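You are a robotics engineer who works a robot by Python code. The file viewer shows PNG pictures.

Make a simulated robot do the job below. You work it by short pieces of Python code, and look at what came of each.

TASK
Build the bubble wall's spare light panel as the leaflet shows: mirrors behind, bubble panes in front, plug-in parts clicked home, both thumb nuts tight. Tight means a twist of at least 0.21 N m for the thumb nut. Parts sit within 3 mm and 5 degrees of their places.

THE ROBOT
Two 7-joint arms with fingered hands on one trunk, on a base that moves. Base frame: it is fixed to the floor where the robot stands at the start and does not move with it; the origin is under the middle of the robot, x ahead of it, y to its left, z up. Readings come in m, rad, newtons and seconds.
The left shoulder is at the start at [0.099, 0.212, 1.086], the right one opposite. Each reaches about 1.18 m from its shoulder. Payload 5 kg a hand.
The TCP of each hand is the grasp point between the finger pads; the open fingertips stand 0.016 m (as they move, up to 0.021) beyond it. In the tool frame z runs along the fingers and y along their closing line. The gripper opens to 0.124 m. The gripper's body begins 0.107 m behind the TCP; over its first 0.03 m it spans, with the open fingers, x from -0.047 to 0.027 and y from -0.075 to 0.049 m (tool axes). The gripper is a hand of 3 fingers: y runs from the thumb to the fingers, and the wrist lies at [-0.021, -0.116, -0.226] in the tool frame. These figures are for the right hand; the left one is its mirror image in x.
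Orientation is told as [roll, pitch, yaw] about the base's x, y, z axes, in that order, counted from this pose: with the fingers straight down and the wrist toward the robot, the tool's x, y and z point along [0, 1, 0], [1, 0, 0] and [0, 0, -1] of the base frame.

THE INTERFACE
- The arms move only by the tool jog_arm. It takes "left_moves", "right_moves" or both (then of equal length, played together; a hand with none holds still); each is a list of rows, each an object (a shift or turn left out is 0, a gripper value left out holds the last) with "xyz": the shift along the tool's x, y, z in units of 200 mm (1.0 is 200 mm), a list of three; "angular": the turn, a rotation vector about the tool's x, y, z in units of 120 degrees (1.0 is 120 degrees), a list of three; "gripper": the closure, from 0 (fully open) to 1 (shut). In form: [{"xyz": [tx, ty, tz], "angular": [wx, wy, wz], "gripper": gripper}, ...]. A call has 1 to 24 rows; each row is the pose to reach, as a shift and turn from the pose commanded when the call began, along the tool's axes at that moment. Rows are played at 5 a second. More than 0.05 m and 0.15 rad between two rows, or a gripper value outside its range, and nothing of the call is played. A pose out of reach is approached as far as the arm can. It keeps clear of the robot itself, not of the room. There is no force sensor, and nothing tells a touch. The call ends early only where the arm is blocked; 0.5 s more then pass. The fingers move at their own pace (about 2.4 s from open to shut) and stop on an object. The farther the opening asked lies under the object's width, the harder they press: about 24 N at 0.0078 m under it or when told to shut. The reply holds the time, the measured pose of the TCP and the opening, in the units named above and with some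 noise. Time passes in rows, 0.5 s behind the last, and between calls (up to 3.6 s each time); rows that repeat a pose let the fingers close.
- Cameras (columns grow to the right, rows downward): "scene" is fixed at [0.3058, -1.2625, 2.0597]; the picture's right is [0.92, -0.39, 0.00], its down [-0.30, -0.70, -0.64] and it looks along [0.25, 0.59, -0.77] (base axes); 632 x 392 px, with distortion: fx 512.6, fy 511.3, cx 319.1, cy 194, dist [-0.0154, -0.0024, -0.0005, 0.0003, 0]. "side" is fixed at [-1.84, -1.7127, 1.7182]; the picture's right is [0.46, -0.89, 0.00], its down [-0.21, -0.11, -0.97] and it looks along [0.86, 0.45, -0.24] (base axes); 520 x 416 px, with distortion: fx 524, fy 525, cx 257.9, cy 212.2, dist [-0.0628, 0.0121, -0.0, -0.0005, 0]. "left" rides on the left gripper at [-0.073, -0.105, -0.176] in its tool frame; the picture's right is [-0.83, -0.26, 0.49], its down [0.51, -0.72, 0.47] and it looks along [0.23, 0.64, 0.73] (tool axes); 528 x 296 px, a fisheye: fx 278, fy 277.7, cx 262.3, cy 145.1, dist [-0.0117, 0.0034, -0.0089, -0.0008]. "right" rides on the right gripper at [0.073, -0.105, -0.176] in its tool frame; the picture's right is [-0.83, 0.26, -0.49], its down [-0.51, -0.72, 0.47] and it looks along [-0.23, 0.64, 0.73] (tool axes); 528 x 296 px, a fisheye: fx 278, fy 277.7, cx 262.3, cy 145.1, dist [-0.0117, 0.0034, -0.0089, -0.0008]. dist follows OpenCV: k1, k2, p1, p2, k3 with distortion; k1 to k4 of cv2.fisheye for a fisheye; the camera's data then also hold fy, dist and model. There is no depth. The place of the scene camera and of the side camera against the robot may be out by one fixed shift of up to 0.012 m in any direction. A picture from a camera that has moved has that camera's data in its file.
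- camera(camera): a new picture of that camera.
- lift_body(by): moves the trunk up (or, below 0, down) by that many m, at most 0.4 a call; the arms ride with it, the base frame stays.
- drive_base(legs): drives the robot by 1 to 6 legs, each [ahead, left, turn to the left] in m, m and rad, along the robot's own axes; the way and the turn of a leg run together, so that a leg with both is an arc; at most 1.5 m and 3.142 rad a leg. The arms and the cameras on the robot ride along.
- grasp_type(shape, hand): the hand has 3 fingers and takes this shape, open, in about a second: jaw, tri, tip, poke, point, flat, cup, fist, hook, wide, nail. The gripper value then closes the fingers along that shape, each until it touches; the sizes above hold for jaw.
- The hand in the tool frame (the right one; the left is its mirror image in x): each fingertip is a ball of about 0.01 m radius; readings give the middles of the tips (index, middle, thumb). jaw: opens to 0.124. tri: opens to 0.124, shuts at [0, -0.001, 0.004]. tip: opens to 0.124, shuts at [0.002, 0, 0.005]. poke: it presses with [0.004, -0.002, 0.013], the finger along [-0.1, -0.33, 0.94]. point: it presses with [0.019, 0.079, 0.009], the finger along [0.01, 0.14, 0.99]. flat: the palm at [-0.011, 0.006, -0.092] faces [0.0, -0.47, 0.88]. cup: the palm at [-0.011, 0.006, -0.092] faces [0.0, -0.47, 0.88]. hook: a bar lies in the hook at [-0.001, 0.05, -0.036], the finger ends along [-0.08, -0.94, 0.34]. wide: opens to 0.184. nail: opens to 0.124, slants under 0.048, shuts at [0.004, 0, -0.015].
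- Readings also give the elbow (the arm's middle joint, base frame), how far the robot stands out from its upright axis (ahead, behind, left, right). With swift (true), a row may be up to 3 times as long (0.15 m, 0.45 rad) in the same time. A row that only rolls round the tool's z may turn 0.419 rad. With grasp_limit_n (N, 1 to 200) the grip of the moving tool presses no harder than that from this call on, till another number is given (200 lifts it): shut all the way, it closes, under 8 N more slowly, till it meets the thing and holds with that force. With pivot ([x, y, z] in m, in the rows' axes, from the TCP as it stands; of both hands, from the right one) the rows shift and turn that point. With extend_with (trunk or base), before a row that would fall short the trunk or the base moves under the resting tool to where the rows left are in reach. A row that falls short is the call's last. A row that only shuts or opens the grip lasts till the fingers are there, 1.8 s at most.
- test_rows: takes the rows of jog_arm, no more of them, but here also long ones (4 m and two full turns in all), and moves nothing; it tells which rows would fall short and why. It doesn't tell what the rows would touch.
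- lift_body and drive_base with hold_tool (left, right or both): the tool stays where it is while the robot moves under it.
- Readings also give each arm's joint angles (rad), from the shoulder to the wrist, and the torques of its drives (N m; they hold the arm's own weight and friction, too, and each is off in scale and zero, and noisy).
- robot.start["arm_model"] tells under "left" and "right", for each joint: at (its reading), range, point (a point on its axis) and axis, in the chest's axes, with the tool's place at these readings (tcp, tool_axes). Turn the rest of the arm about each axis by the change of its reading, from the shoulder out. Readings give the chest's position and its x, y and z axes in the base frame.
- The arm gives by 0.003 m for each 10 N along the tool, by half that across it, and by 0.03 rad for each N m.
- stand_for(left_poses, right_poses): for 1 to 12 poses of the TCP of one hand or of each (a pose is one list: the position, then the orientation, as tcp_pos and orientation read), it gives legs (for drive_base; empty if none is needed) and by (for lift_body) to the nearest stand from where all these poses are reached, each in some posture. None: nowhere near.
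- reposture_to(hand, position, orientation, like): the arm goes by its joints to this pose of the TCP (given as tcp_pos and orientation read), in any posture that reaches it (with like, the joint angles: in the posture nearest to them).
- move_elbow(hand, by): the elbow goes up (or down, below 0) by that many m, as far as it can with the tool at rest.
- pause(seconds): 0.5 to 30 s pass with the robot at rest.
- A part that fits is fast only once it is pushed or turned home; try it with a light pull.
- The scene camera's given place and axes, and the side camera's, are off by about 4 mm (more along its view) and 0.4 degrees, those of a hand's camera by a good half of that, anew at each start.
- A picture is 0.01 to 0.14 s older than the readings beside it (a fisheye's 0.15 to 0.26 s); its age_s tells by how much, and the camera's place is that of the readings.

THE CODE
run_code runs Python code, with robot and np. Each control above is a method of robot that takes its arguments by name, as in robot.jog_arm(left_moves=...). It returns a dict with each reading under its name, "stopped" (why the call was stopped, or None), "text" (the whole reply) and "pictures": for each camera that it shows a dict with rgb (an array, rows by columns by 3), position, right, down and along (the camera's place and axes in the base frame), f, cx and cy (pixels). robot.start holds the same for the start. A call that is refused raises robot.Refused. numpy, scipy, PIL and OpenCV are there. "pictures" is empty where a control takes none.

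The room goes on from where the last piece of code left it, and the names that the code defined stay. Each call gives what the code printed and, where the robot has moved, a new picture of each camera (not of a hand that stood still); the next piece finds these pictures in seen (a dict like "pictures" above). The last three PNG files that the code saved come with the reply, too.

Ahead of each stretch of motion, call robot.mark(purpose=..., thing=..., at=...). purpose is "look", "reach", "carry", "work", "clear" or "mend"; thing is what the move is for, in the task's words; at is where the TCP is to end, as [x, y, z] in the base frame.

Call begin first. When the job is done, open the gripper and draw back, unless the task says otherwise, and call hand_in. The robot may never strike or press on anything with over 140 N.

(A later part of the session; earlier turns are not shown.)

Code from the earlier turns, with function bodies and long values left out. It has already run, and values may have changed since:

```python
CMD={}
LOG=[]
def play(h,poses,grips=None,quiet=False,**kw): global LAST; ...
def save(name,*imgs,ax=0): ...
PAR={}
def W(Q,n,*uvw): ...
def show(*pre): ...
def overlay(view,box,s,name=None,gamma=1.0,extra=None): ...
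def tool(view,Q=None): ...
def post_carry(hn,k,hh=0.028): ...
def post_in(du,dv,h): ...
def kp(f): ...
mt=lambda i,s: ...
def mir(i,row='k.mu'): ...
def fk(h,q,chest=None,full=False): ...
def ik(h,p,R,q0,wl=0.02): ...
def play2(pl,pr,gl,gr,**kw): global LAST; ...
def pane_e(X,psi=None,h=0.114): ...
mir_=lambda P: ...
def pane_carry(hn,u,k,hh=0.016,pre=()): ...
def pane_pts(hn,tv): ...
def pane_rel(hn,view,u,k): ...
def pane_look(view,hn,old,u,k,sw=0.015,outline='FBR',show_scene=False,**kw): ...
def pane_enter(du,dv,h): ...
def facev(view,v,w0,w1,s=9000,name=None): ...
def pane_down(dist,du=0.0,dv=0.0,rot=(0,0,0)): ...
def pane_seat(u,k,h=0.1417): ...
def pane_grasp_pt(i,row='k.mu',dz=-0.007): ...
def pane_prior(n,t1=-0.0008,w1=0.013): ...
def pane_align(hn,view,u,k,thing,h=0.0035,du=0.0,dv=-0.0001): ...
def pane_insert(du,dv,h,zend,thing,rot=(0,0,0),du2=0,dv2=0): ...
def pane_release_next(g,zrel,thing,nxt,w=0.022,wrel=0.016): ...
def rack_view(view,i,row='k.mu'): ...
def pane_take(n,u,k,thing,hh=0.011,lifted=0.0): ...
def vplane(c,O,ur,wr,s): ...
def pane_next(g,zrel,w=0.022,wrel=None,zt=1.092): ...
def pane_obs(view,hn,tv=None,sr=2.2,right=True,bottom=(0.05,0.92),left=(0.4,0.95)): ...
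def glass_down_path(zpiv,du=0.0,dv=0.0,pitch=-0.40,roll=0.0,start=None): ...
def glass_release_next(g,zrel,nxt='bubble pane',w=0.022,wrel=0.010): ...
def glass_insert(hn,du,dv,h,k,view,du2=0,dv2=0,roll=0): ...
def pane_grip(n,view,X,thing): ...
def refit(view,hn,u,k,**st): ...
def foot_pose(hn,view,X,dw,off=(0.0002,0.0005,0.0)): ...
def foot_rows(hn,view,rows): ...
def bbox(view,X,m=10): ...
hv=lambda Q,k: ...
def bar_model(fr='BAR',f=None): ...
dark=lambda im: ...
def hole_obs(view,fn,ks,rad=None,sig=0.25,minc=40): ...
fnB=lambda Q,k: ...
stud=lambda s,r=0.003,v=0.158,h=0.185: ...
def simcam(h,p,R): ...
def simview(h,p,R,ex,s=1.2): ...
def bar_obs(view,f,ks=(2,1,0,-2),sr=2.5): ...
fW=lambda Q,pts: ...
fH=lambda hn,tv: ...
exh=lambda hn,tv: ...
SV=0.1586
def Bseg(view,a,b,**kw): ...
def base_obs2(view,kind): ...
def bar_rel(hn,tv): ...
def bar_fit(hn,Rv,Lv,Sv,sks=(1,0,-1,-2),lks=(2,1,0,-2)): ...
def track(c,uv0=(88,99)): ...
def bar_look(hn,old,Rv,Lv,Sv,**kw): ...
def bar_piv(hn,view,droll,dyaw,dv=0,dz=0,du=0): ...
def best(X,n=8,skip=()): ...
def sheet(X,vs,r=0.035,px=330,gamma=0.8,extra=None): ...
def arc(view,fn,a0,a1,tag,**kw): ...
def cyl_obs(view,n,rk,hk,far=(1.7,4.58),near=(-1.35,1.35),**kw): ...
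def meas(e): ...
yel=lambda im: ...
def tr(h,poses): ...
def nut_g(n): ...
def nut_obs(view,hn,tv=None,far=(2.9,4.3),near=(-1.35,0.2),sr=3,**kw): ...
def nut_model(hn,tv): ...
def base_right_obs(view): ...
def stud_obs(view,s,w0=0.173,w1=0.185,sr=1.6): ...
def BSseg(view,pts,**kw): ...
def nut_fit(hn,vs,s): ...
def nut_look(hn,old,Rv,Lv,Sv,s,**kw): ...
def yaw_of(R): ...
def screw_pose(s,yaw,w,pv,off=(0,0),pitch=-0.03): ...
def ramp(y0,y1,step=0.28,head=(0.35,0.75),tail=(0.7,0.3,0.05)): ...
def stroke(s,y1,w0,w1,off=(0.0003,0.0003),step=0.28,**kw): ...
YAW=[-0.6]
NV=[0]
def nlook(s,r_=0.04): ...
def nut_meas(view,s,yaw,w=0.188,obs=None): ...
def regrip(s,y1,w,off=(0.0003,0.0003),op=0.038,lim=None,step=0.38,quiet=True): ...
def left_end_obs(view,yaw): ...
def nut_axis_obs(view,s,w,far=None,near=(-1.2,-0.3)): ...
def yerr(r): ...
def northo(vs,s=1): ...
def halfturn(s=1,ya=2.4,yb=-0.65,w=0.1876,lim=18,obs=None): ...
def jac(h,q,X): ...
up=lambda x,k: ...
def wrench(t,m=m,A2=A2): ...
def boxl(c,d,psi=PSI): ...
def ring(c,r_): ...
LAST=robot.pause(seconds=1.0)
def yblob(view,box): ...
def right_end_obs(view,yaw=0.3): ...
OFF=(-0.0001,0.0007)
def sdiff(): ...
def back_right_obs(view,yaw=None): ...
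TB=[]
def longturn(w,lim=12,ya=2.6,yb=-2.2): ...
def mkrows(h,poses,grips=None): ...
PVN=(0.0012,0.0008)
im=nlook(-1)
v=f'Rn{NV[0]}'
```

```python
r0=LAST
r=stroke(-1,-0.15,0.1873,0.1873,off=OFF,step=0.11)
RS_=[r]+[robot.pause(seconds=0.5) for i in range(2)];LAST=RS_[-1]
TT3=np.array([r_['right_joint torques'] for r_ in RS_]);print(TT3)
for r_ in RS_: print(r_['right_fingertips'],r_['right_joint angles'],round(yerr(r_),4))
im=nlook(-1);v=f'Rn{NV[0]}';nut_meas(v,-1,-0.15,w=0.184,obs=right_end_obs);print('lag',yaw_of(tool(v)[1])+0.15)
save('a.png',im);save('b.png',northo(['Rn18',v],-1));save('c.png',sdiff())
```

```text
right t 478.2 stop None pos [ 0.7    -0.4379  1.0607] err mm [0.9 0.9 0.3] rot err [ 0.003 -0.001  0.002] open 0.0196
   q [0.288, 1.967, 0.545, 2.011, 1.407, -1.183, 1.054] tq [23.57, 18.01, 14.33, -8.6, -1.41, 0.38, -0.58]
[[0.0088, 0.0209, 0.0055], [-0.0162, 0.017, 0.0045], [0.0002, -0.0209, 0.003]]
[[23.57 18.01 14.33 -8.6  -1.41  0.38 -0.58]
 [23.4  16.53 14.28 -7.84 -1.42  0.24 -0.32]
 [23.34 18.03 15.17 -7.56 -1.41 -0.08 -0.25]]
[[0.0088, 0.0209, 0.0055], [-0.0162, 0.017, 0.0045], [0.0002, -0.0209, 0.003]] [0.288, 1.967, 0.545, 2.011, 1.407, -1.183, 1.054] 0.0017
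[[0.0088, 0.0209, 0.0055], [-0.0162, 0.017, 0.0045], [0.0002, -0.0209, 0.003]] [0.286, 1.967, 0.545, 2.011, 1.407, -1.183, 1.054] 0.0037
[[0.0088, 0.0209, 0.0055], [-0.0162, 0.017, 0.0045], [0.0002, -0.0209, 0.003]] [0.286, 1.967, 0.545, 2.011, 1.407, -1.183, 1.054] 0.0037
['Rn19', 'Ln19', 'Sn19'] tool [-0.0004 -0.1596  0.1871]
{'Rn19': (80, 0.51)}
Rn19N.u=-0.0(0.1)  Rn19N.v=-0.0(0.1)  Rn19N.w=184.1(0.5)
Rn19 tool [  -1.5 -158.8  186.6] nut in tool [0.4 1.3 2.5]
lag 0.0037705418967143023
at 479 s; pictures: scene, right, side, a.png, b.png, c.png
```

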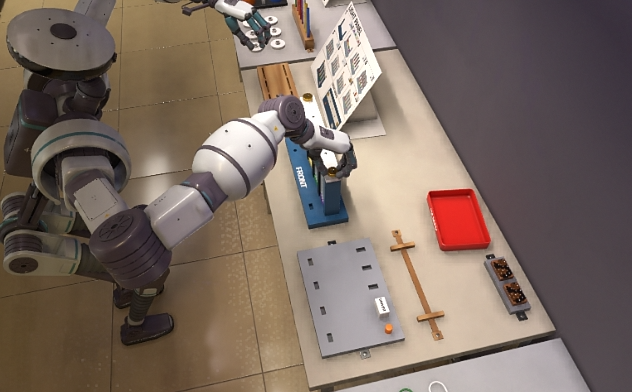

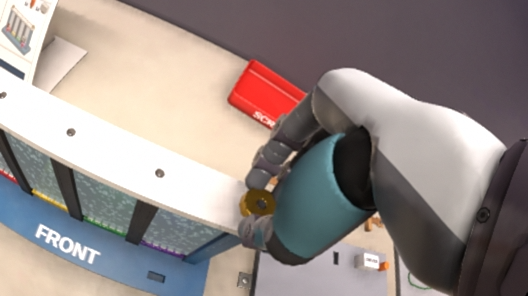

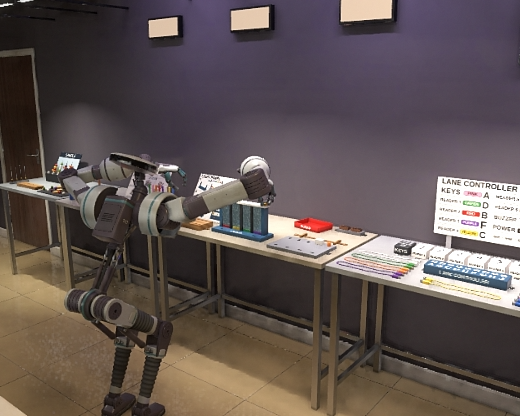

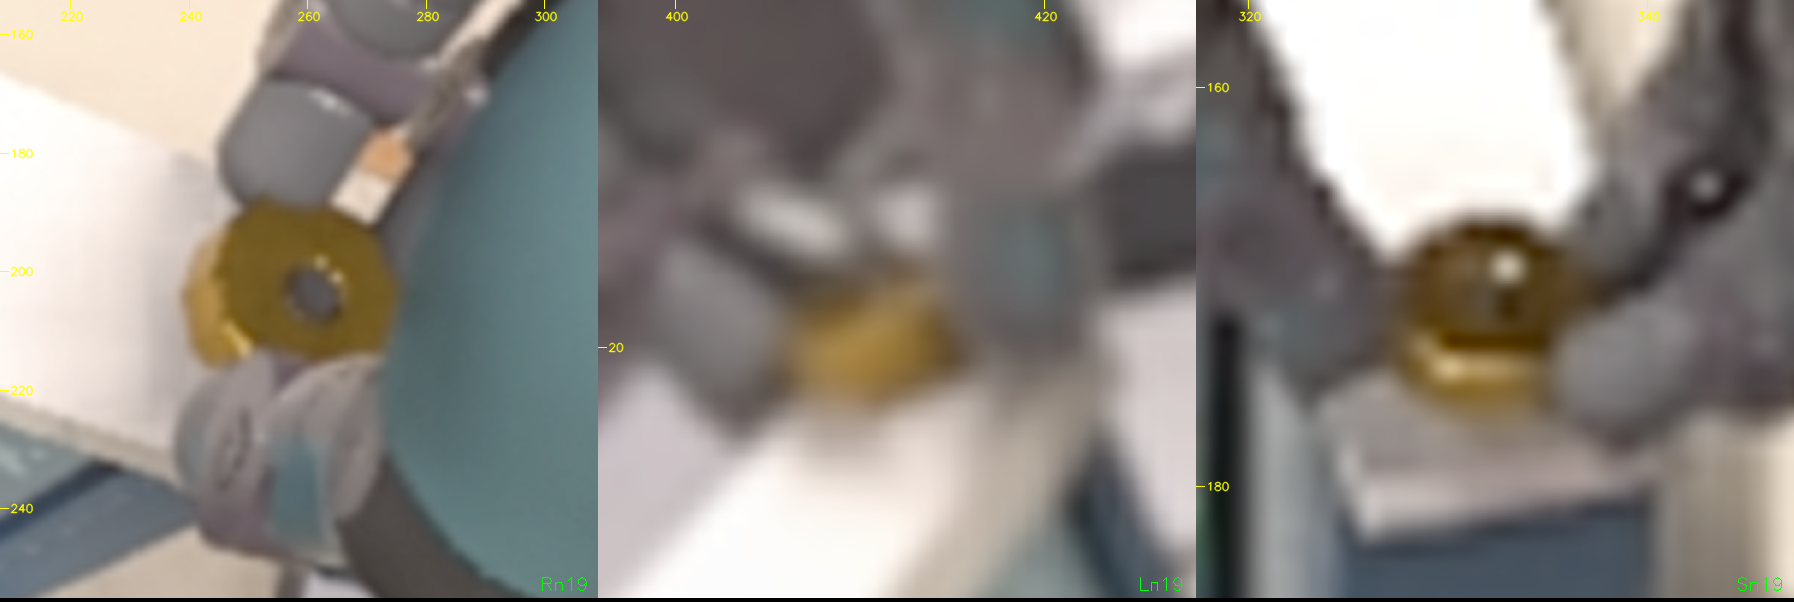

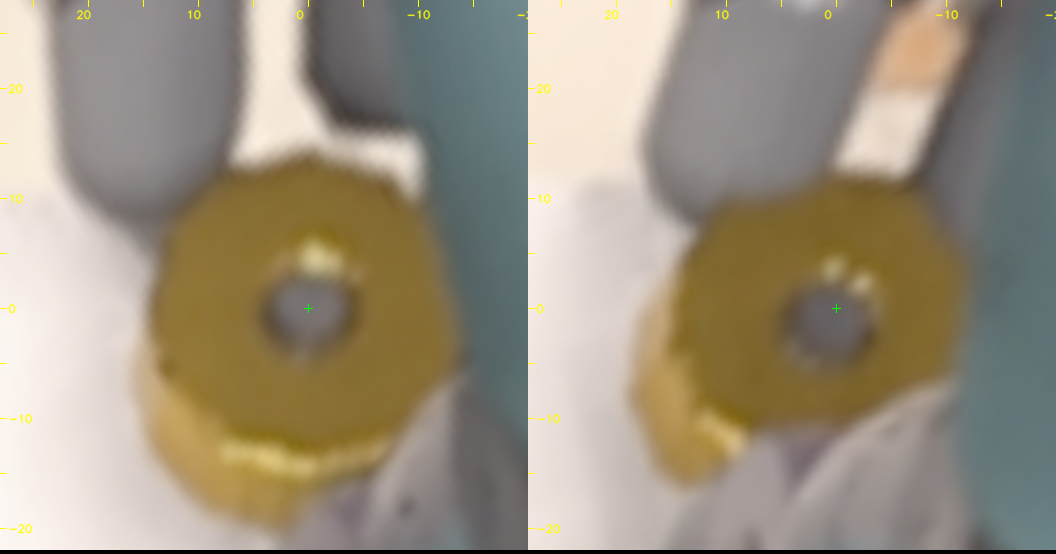

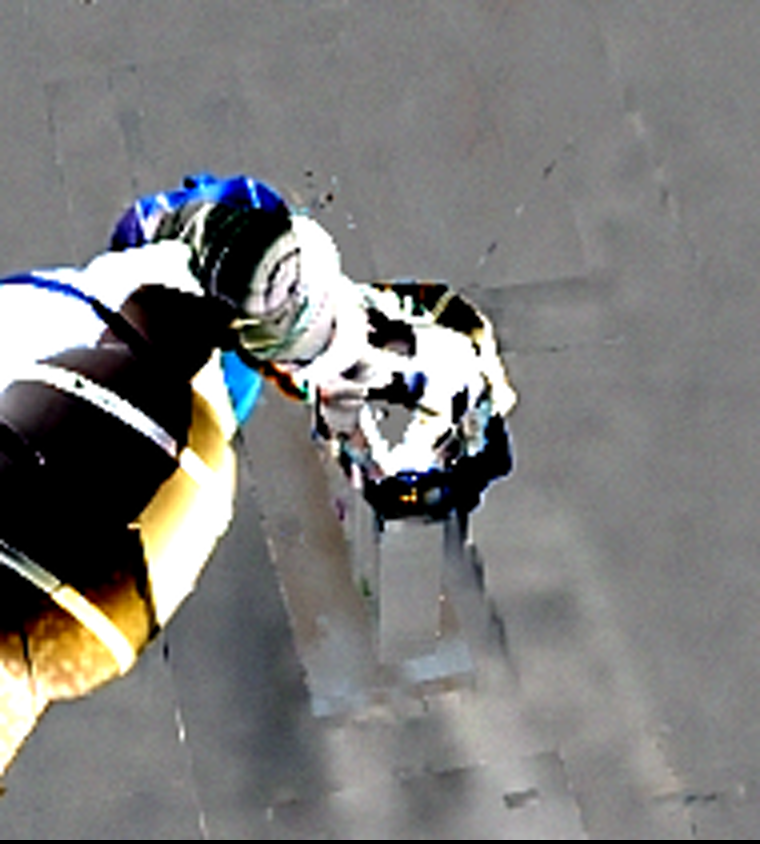

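```python
L17=[L_ for L_ in LOG if abs(L_['r']['time']-472.4)<0.2][0]['r']
def wrench2(r_,base,s):
    ch=(np.array(r_['chest position']),np.array(r_['chest axes']).T);q=r_['right_joint angles']
    X=W(PAR,'B',0,s*SV,0.182)+fk('right',q)[0]-np.array(r_['right_tcp_pos']);J_=jac('right',q,X)
    A_=np.vstack([J_.T/sg2[:,None],np.diag([1/50,1/50,1/50,1/0.2,1/0.2,1/2])])
    return np.linalg.lstsq(A_,np.r_[(np.array(r_['right_joint torques'])-base)/sg2,np.zeros(6)],rcond=None)[0]
sg2=np.array([1,1,1,0.7,0.3,0.25,0.15])
print(np.round(wrench2(L17,np.mean(TB[:3],0),-1),2))
def stroke2(s,y1,w0,w1,pv1,off=OFF,step=0.28,**kw):
    global PVN
    y0=YAW[0];ys=ramp(y0,y1,step);f=(ys-y0)/(y1-y0);pv0=np.array(PVN)
    ps=[screw_pose(s,y,w0+(w1-w0)*min(1,2*k),pv0+(np.array(pv1)-pv0)*k,off) for y,k in zip(ys,f)];ps+=[ps[-1]]
    t=tr('right',ps);assert 'every row' in t,t
    robot.mark(purpose='work',thing='second thumb nut',at=[float(x) for x in ps[-1][0]])
    r=play('right',ps,**kw);YAW[0]=y1;PVN=tuple(pv1);print(r['right_fingertips']);return r
r=stroke2(-1,-2.2,0.1873,0.1881,(0.0,0.0005),grasp_limit_n=14)
im=nlook(-1);v=f'Rn{NV[0]}';nut_meas(v,-1,-2.2,w=0.185,obs=back_right_obs);print('yerr',yerr(r),np.round(wrench2(r,np.mean(TB[:3],0),-1),2))
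save('a.png',im);save('b.png',northo(['Rn16','Rn17',v],-1));save('c.png',sdiff())
```

```text
[ 7.84 -8.53  1.6  -0.04  0.1  -0.  ]
right t 481.7 stop None pos [ 0.6996 -0.4383  1.062 ] err mm [-1.1 -0.7  0.8] rot err [-0.001 -0.004 -0.002] open 0.0191
   q [-0.028, 2.515, 0.503, 1.531, 2.079, -1.911, 2.766] tq [37.94, 9.91, 11.42, -10.57, -0.33, -1.49, -0.24]
[[0.0091, 0.0195, 0.0053], [-0.0149, 0.0172, 0.0052], [0.0001, -0.0225, 0.0039]]
['Rn20', 'Ln20', 'Sn20'] tool [-0.0002 -0.1599  0.1885]
{'Rn20': (48, 0.51)}
Rn20N.u=-0.0(0.1)  Rn20N.v=0.0(0.1)  Rn20N.w=185.8(0.4)
Rn20 tool [  -1.3 -157.5  188. ] nut in tool [1.7 0.  2.1]
yerr -0.0023113016476289145 [-4.27  0.77  1.66  0.01 -0.   -0.04]
at 482 s; pictures: scene, right, side, a.png, b.png, c.png
```

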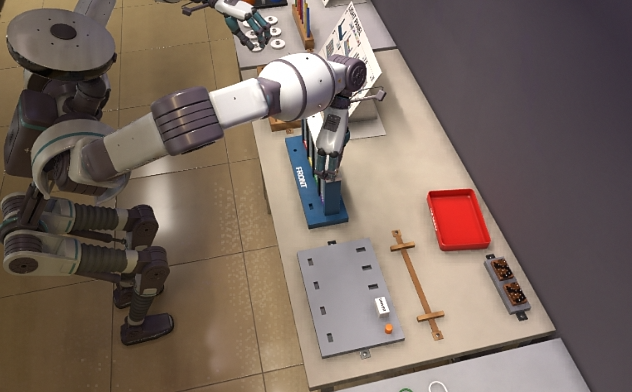

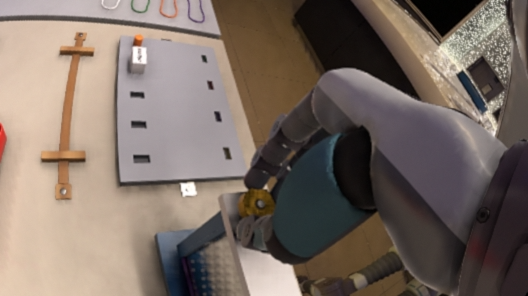

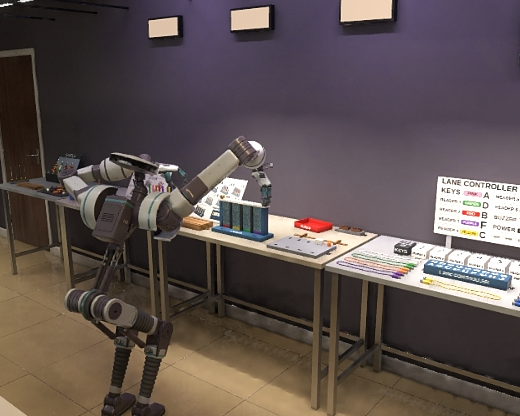

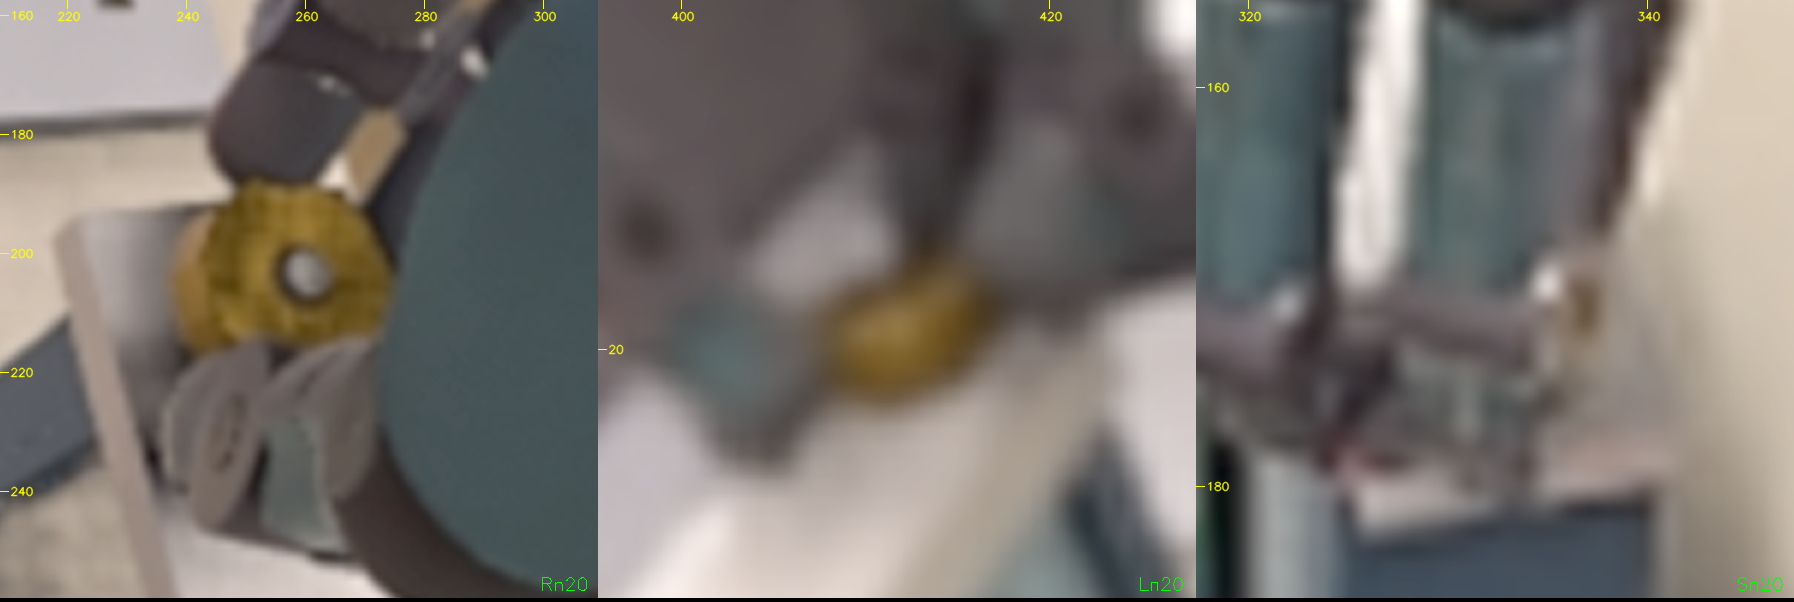

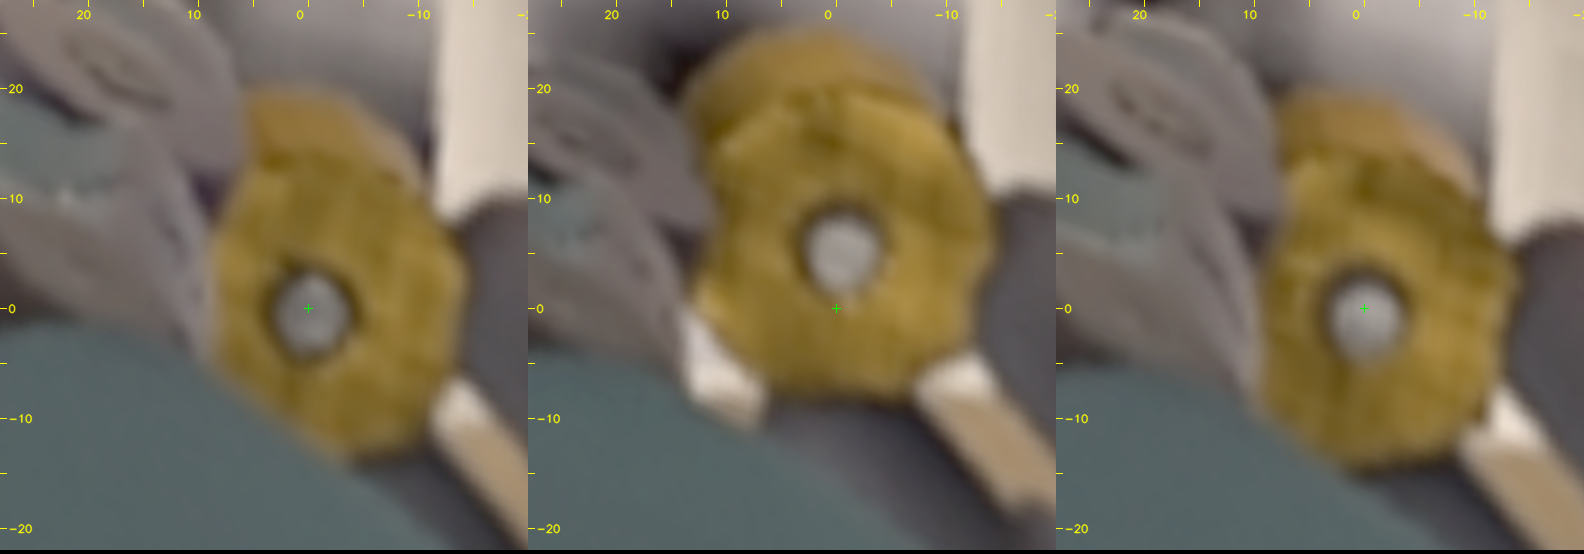

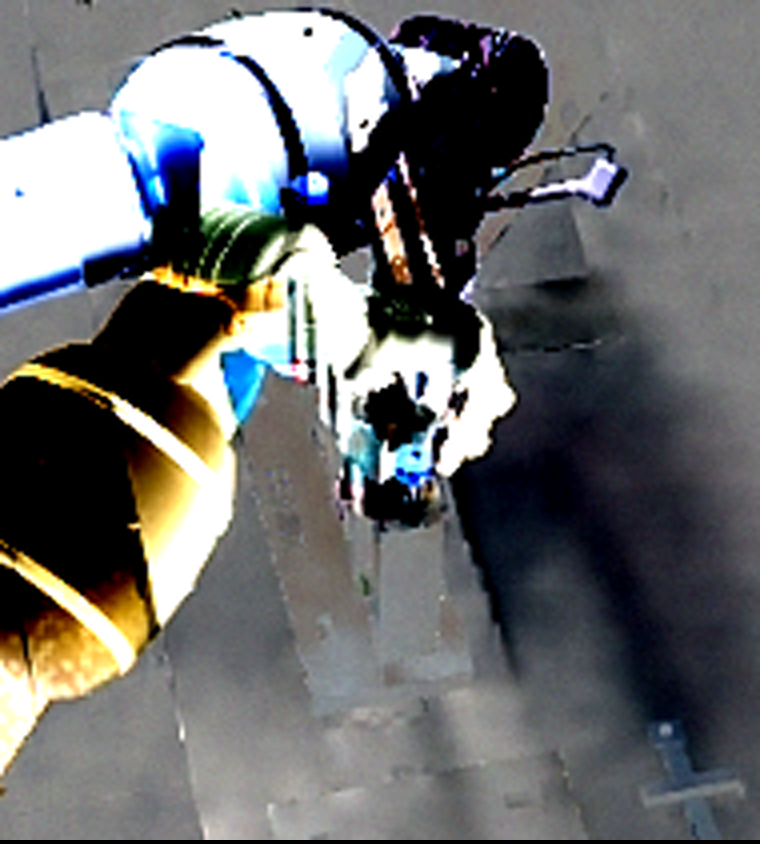

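```python
PVN=(-0.002,0.0005)
r=regrip(-1,2.55,0.1882,off=OFF,lim=12,op=0.040)
r=stroke2(-1,-0.15,0.1882,0.1878,(-0.002,0.0005),step=0.3)
im=nlook(-1);v=f'Rn{NV[0]}';nut_meas(v,-1,-0.15,w=0.184,obs=right_end_obs);print('yerr',yerr(r),np.round(wrench2(r,TT3.mean(0),-1),2))
save('a.png',im);save('b.png',northo(['Rn19',v],-1));save('c.png',sdiff())
```

```text
right t 487.0 stop None pos [ 0.7007 -0.4399  1.0632] err mm [ 1.4 -0.1  1.9] rot err [ 0.001 -0.002 -0.002] open 0.0213
   q [-0.325, 2.22, 0.965, 1.25, 2.538, -1.944, -2.023] tq [38.42, 10.86, 14.17, -5.51, 1.29, -0.63, -0.08]
[[0.0089, 0.0207, 0.0047], [-0.0153, 0.0193, 0.0051], [0.0, -0.0238, 0.0034]] [-0.305 -0.354  0.384]
right t 490.0 stop None pos [ 0.7005 -0.4349  1.0614] err mm [0.1 1.  0.5] rot err [ 0.003 -0.     0.004] open 0.0191
   q [0.311, 1.995, 0.506, 2.007, 1.426, -1.157, 1.061] tq [22.16, 18.46, 13.45, -7.84, -1.54, 0.24, -0.35]
[[0.0094, 0.018, 0.0043], [-0.0162, 0.0202, 0.0051], [0.002, -0.0212, 0.0045]]
['Rn21', 'Ln21', 'Sn21'] tool [-0.0002 -0.1562  0.1884]
{'Rn21': (82, 0.47)}
Rn21N.u=0.0(0.1)  Rn21N.v=0.0(0.1)  Rn21N.w=184.0(0.6)
Rn21 tool [  -1.3 -155.7  188. ] nut in tool [-2.7  1.6  4. ]
yerr 0.0036901921042051017 [ 1.68  0.17 -2.   -0.07  0.01 -0.05]
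at 490 s; pictures: scene, right, side, a.png, b.png, c.png
```

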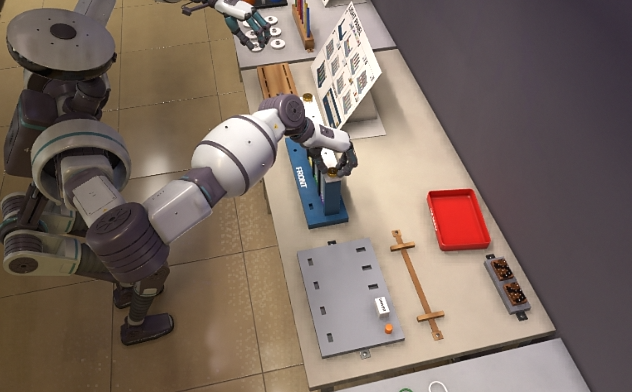

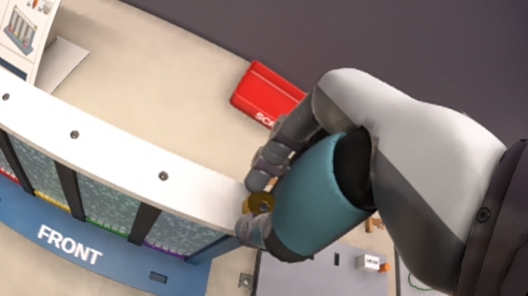

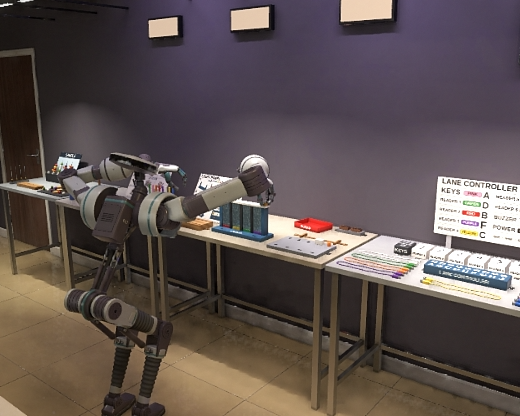

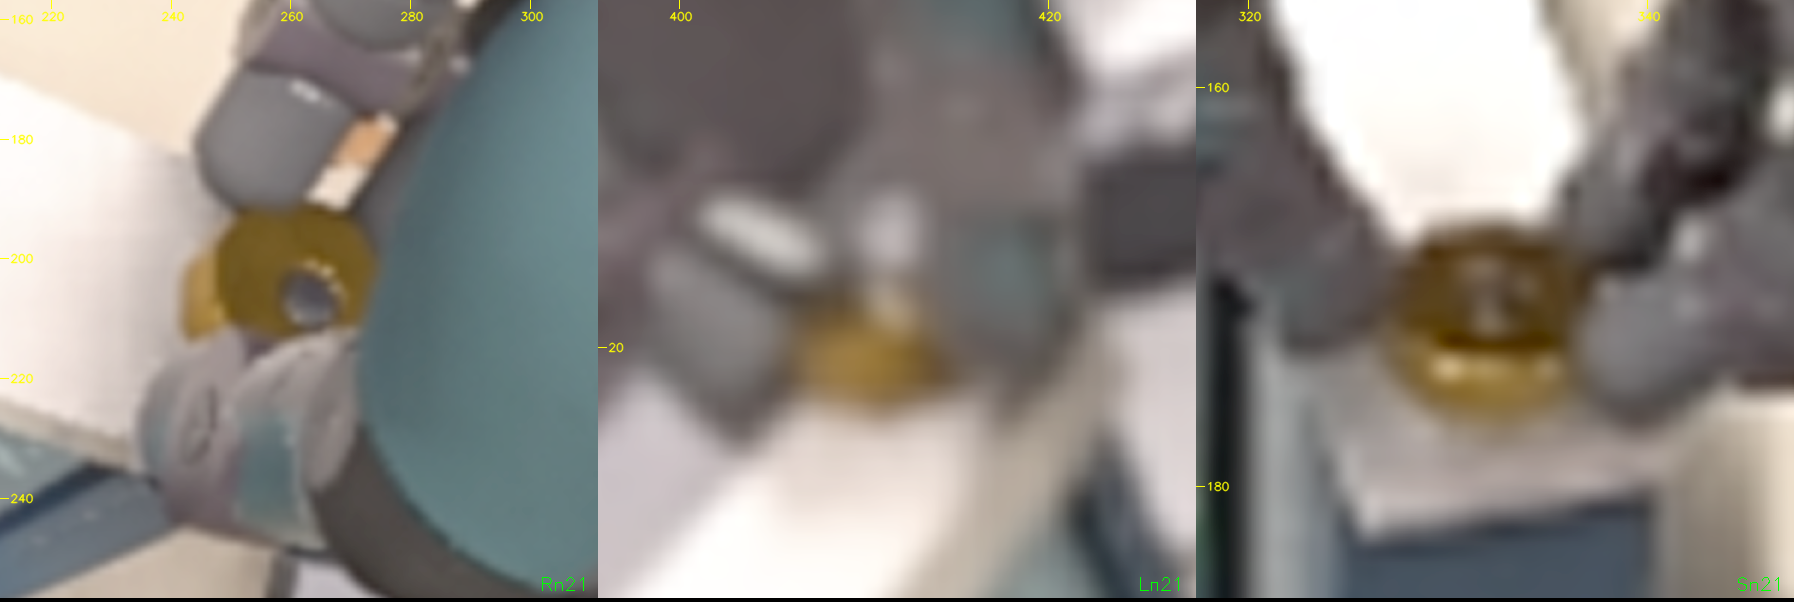

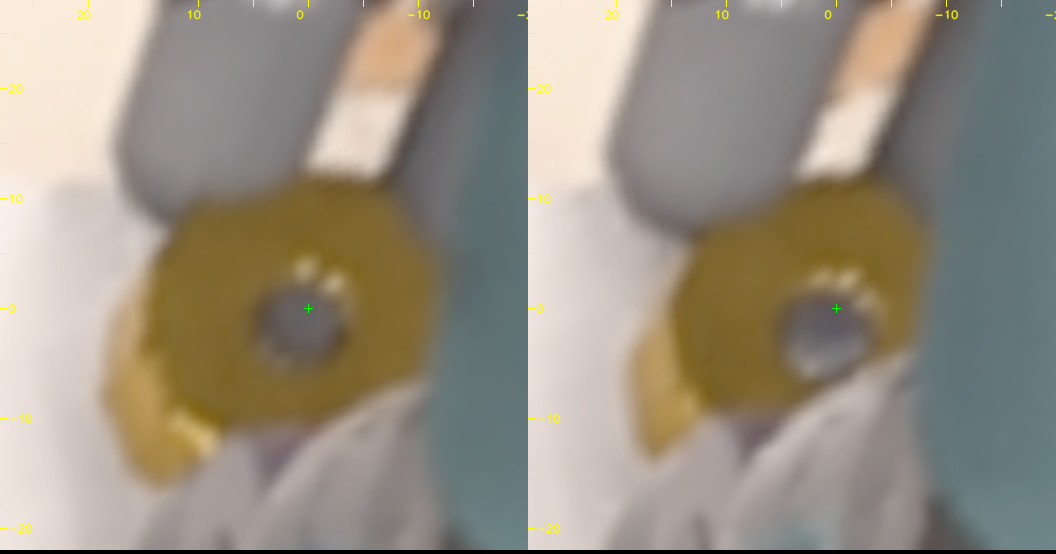

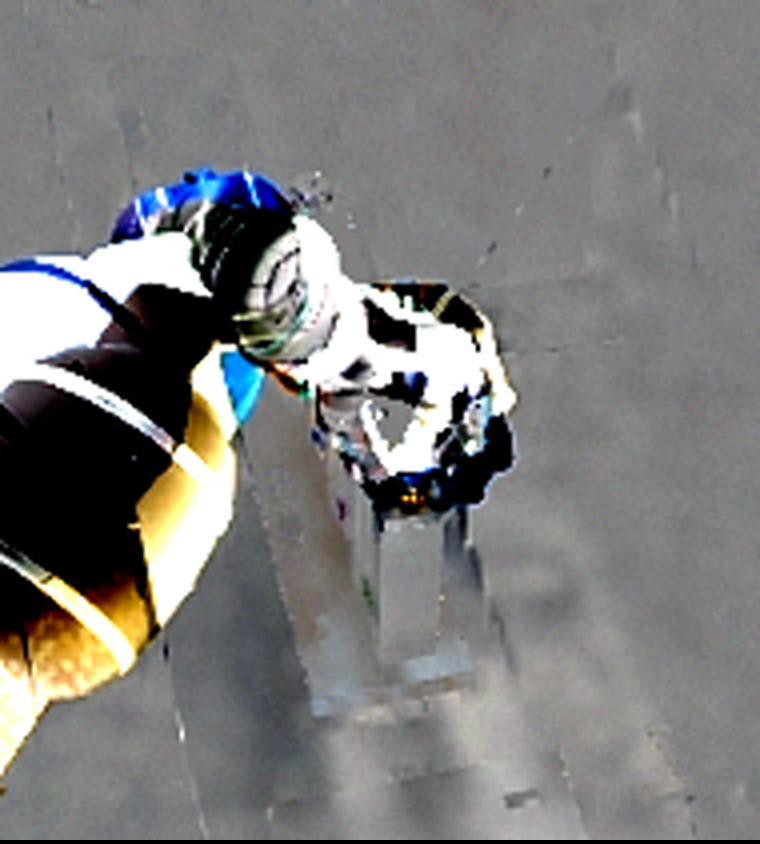

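```python
for y1 in(-1.2,-2.2):
    r=stroke2(-1,y1,0.1878,0.1880,(-0.002,0.0005),step=0.28)
    e=CMD['right'][1].T@(np.array(r['right_tcp_pos'])-CMD['right'][0]);th=r['right_fingertips'][2][0];print('lateral',np.round(e*1e3,1),'thumb',th,'yerr',round(yerr(r),4))
    if abs(th)>0.003 or abs(e[0])>0.0032: break
im=nlook(-1);v=f'Rn{NV[0]}'
if y1==-2.2: nut_meas(v,-1,-2.2,w=0.185,obs=back_right_obs);print(np.round(wrench2(r,np.mean(TB[:3],0),-1),2))
save('a.png',im);save('b.png',northo(['Rn20',v],-1));save('c.png',sdiff())
```

```text
right t 491.7 stop None pos [ 0.7017 -0.4385  1.0615] err mm [-0.4 -1.5  0.4] rot err [-0.    -0.004  0.006] open 0.0204
   q [0.152, 2.346, 0.511, 1.883, 1.583, -1.59, 2.063] tq [30.32, 13.25, 10.98, -9.73, -0.78, -1.77, -0.25]
[[0.0083, 0.0188, 0.0054], [-0.0151, 0.0196, 0.0055], [-0.0017, -0.0222, 0.0033]]
lateral [-0.7  1.4 -0.3] thumb -0.0017 yerr 0.0057
right t 493.4 stop None pos [ 0.7022 -0.4389  1.0615] err mm [0.1 0.1 0.4] rot err [0.    0.001 0.004] open 0.0194
   q [-0.019, 2.536, 0.469, 1.524, 2.094, -1.892, 2.744] tq [36.73, 10.48, 10.19, -8.33, 1.13, -1.03, -0.49]
[[0.0083, 0.0188, 0.0054], [-0.0151, 0.0195, 0.0056], [0.0005, -0.0217, 0.0037]]
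lateral [-0.  -0.1 -0.4] thumb 0.0005 yerr 0.0036
['Rn22', 'Ln22', 'Sn22'] tool [ 0.0018 -0.1601  0.1885]
{'Rn22': (50, 0.3)}
Rn22N.u=0.0(0.1)  Rn22N.v=0.0(0.1)  Rn22N.w=184.8(0.4)
Rn22 tool [   1.1 -158.4  188.8] nut in tool [-0.8  0.7  4. ]
[-6.03  4.58 -2.15  0.07 -0.03 -0.09]
at 493 s; pictures: scene, right, side, a.png, b.png, c.png
```

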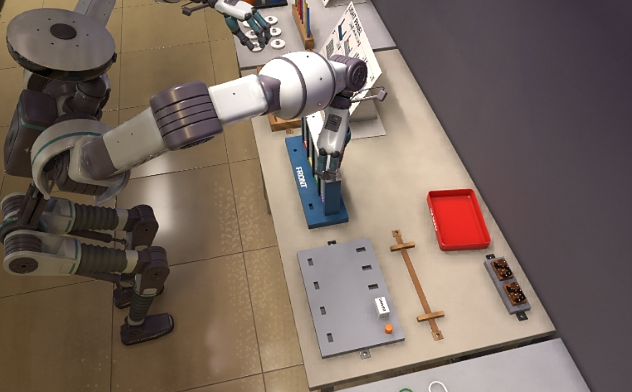

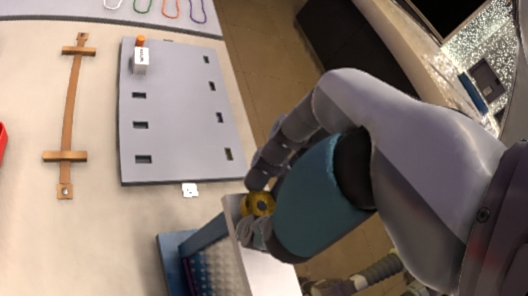

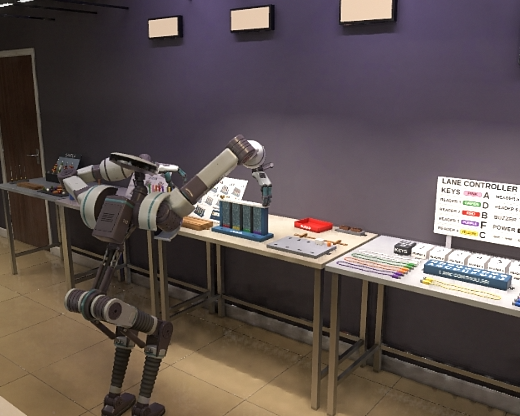

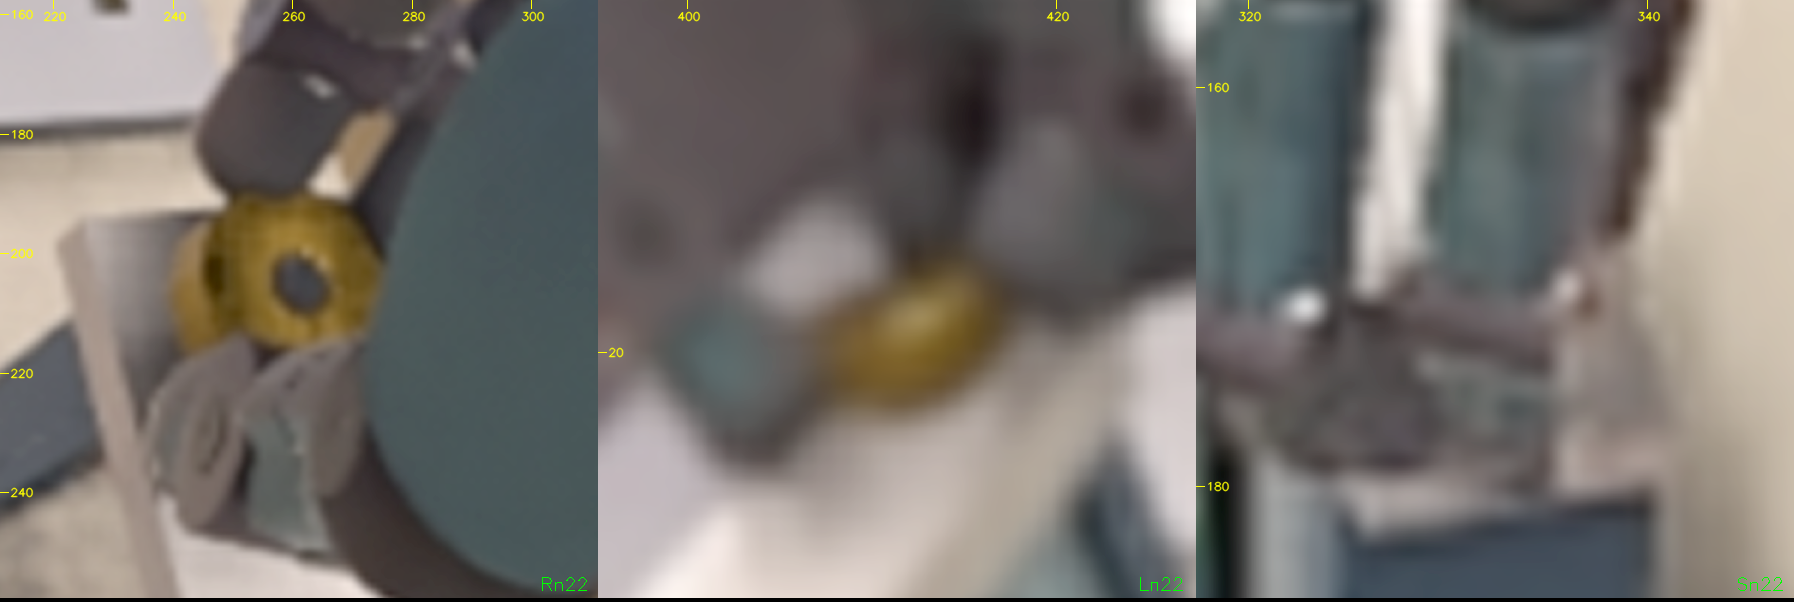

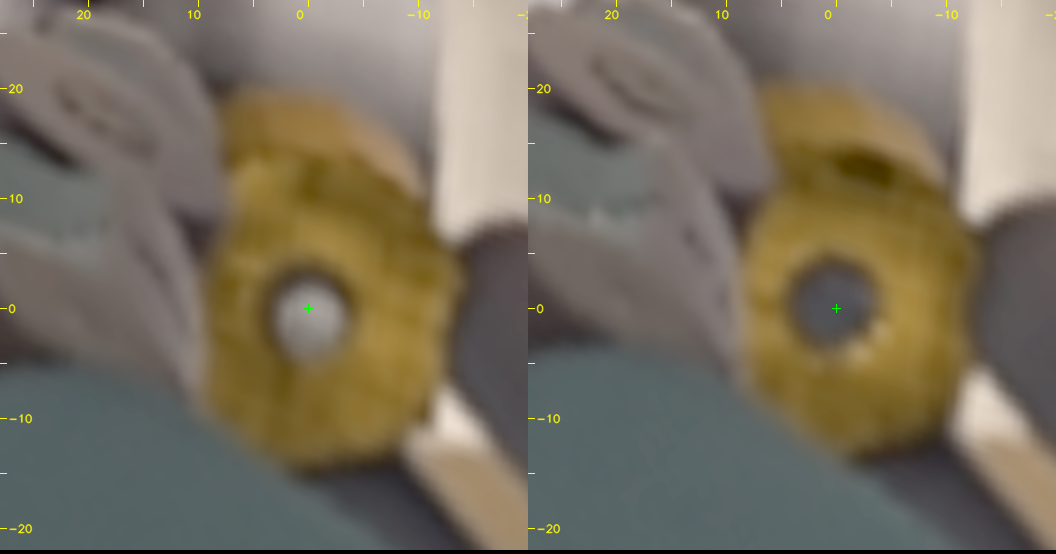

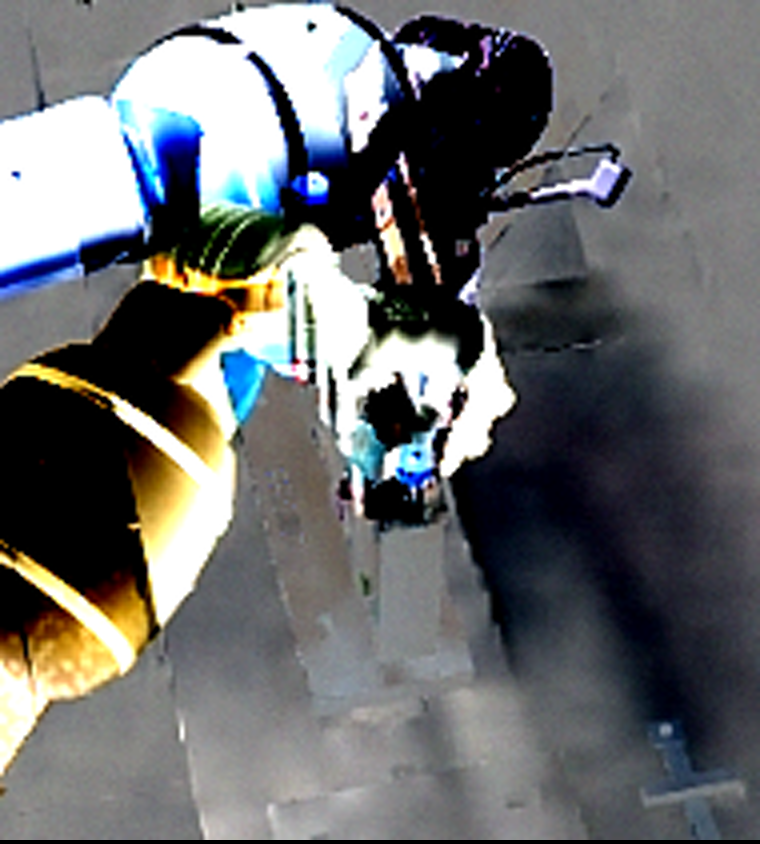

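```python
PVN=(0.0012,0.0008)
r=regrip(-1,1.2,0.1874,off=OFF,lim=200,op=0.040)
STEP=[]
for y1 in(0.75,0.3,-0.15,-0.6,-1.05,-1.5):
    r=stroke2(-1,y1,0.1874,0.1874,PVN,step=0.16);STEP.append((y1,r))
    e=CMD['right'][1].T@(np.array(r['right_tcp_pos'])-CMD['right'][0]);th=r['right_fingertips'][2][0];print('   yaw',y1,'lateral',np.round(e*1e3,1),'thumb',th,'yerr',round(yerr(r),4))
    if abs(th)>0.0032: break
im=nlook(-1);v=f'Rn{NV[0]}'
save('a.png',im);save('b.png',northo(['Rn21',v],-1));save('c.png',sdiff())
```

```text
right t 497.9 stop None pos [ 0.7012 -0.4387  1.0613] err mm [0.3 0.7 0.8] rot err [ 0.002 -0.004  0.002] open 0.0207
   q [0.021, 1.918, 0.761, 1.637, 2.33, -1.169, -0.796] tq [28.12, 18.49, 14.39, -4.5, 1.09, 0.85, -0.23]
[[0.0086, 0.0208, 0.0052], [-0.0164, 0.0181, 0.0048], [0.0, -0.0239, 0.0039]] [-0.429 -0.456  0.354]
right t 499.5 stop None pos [ 0.6993 -0.4379  1.0614] err mm [-0.9  1.6  0.9] rot err [0.005 0.001 0.013] open 0.0182
   q [0.19, 1.868, 0.639, 1.799, 2.014, -1.018, -0.215] tq [25.64, 18.54, 15.19, -8.33, -0.86, 1.56, 0.01]
[[0.0089, 0.0192, 0.0052], [-0.0162, 0.0157, 0.0049], [-0.0058, -0.0214, 0.0026]]
   yaw 0.75 lateral [ 1.8  0.1 -0.9] thumb -0.0058 yerr 0.0128
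['Rn23', 'Ln23', 'Sn23'] tool [-0.0004 -0.1589  0.1875]
at 500 s; pictures: scene, right, side, a.png, b.png, c.png
```

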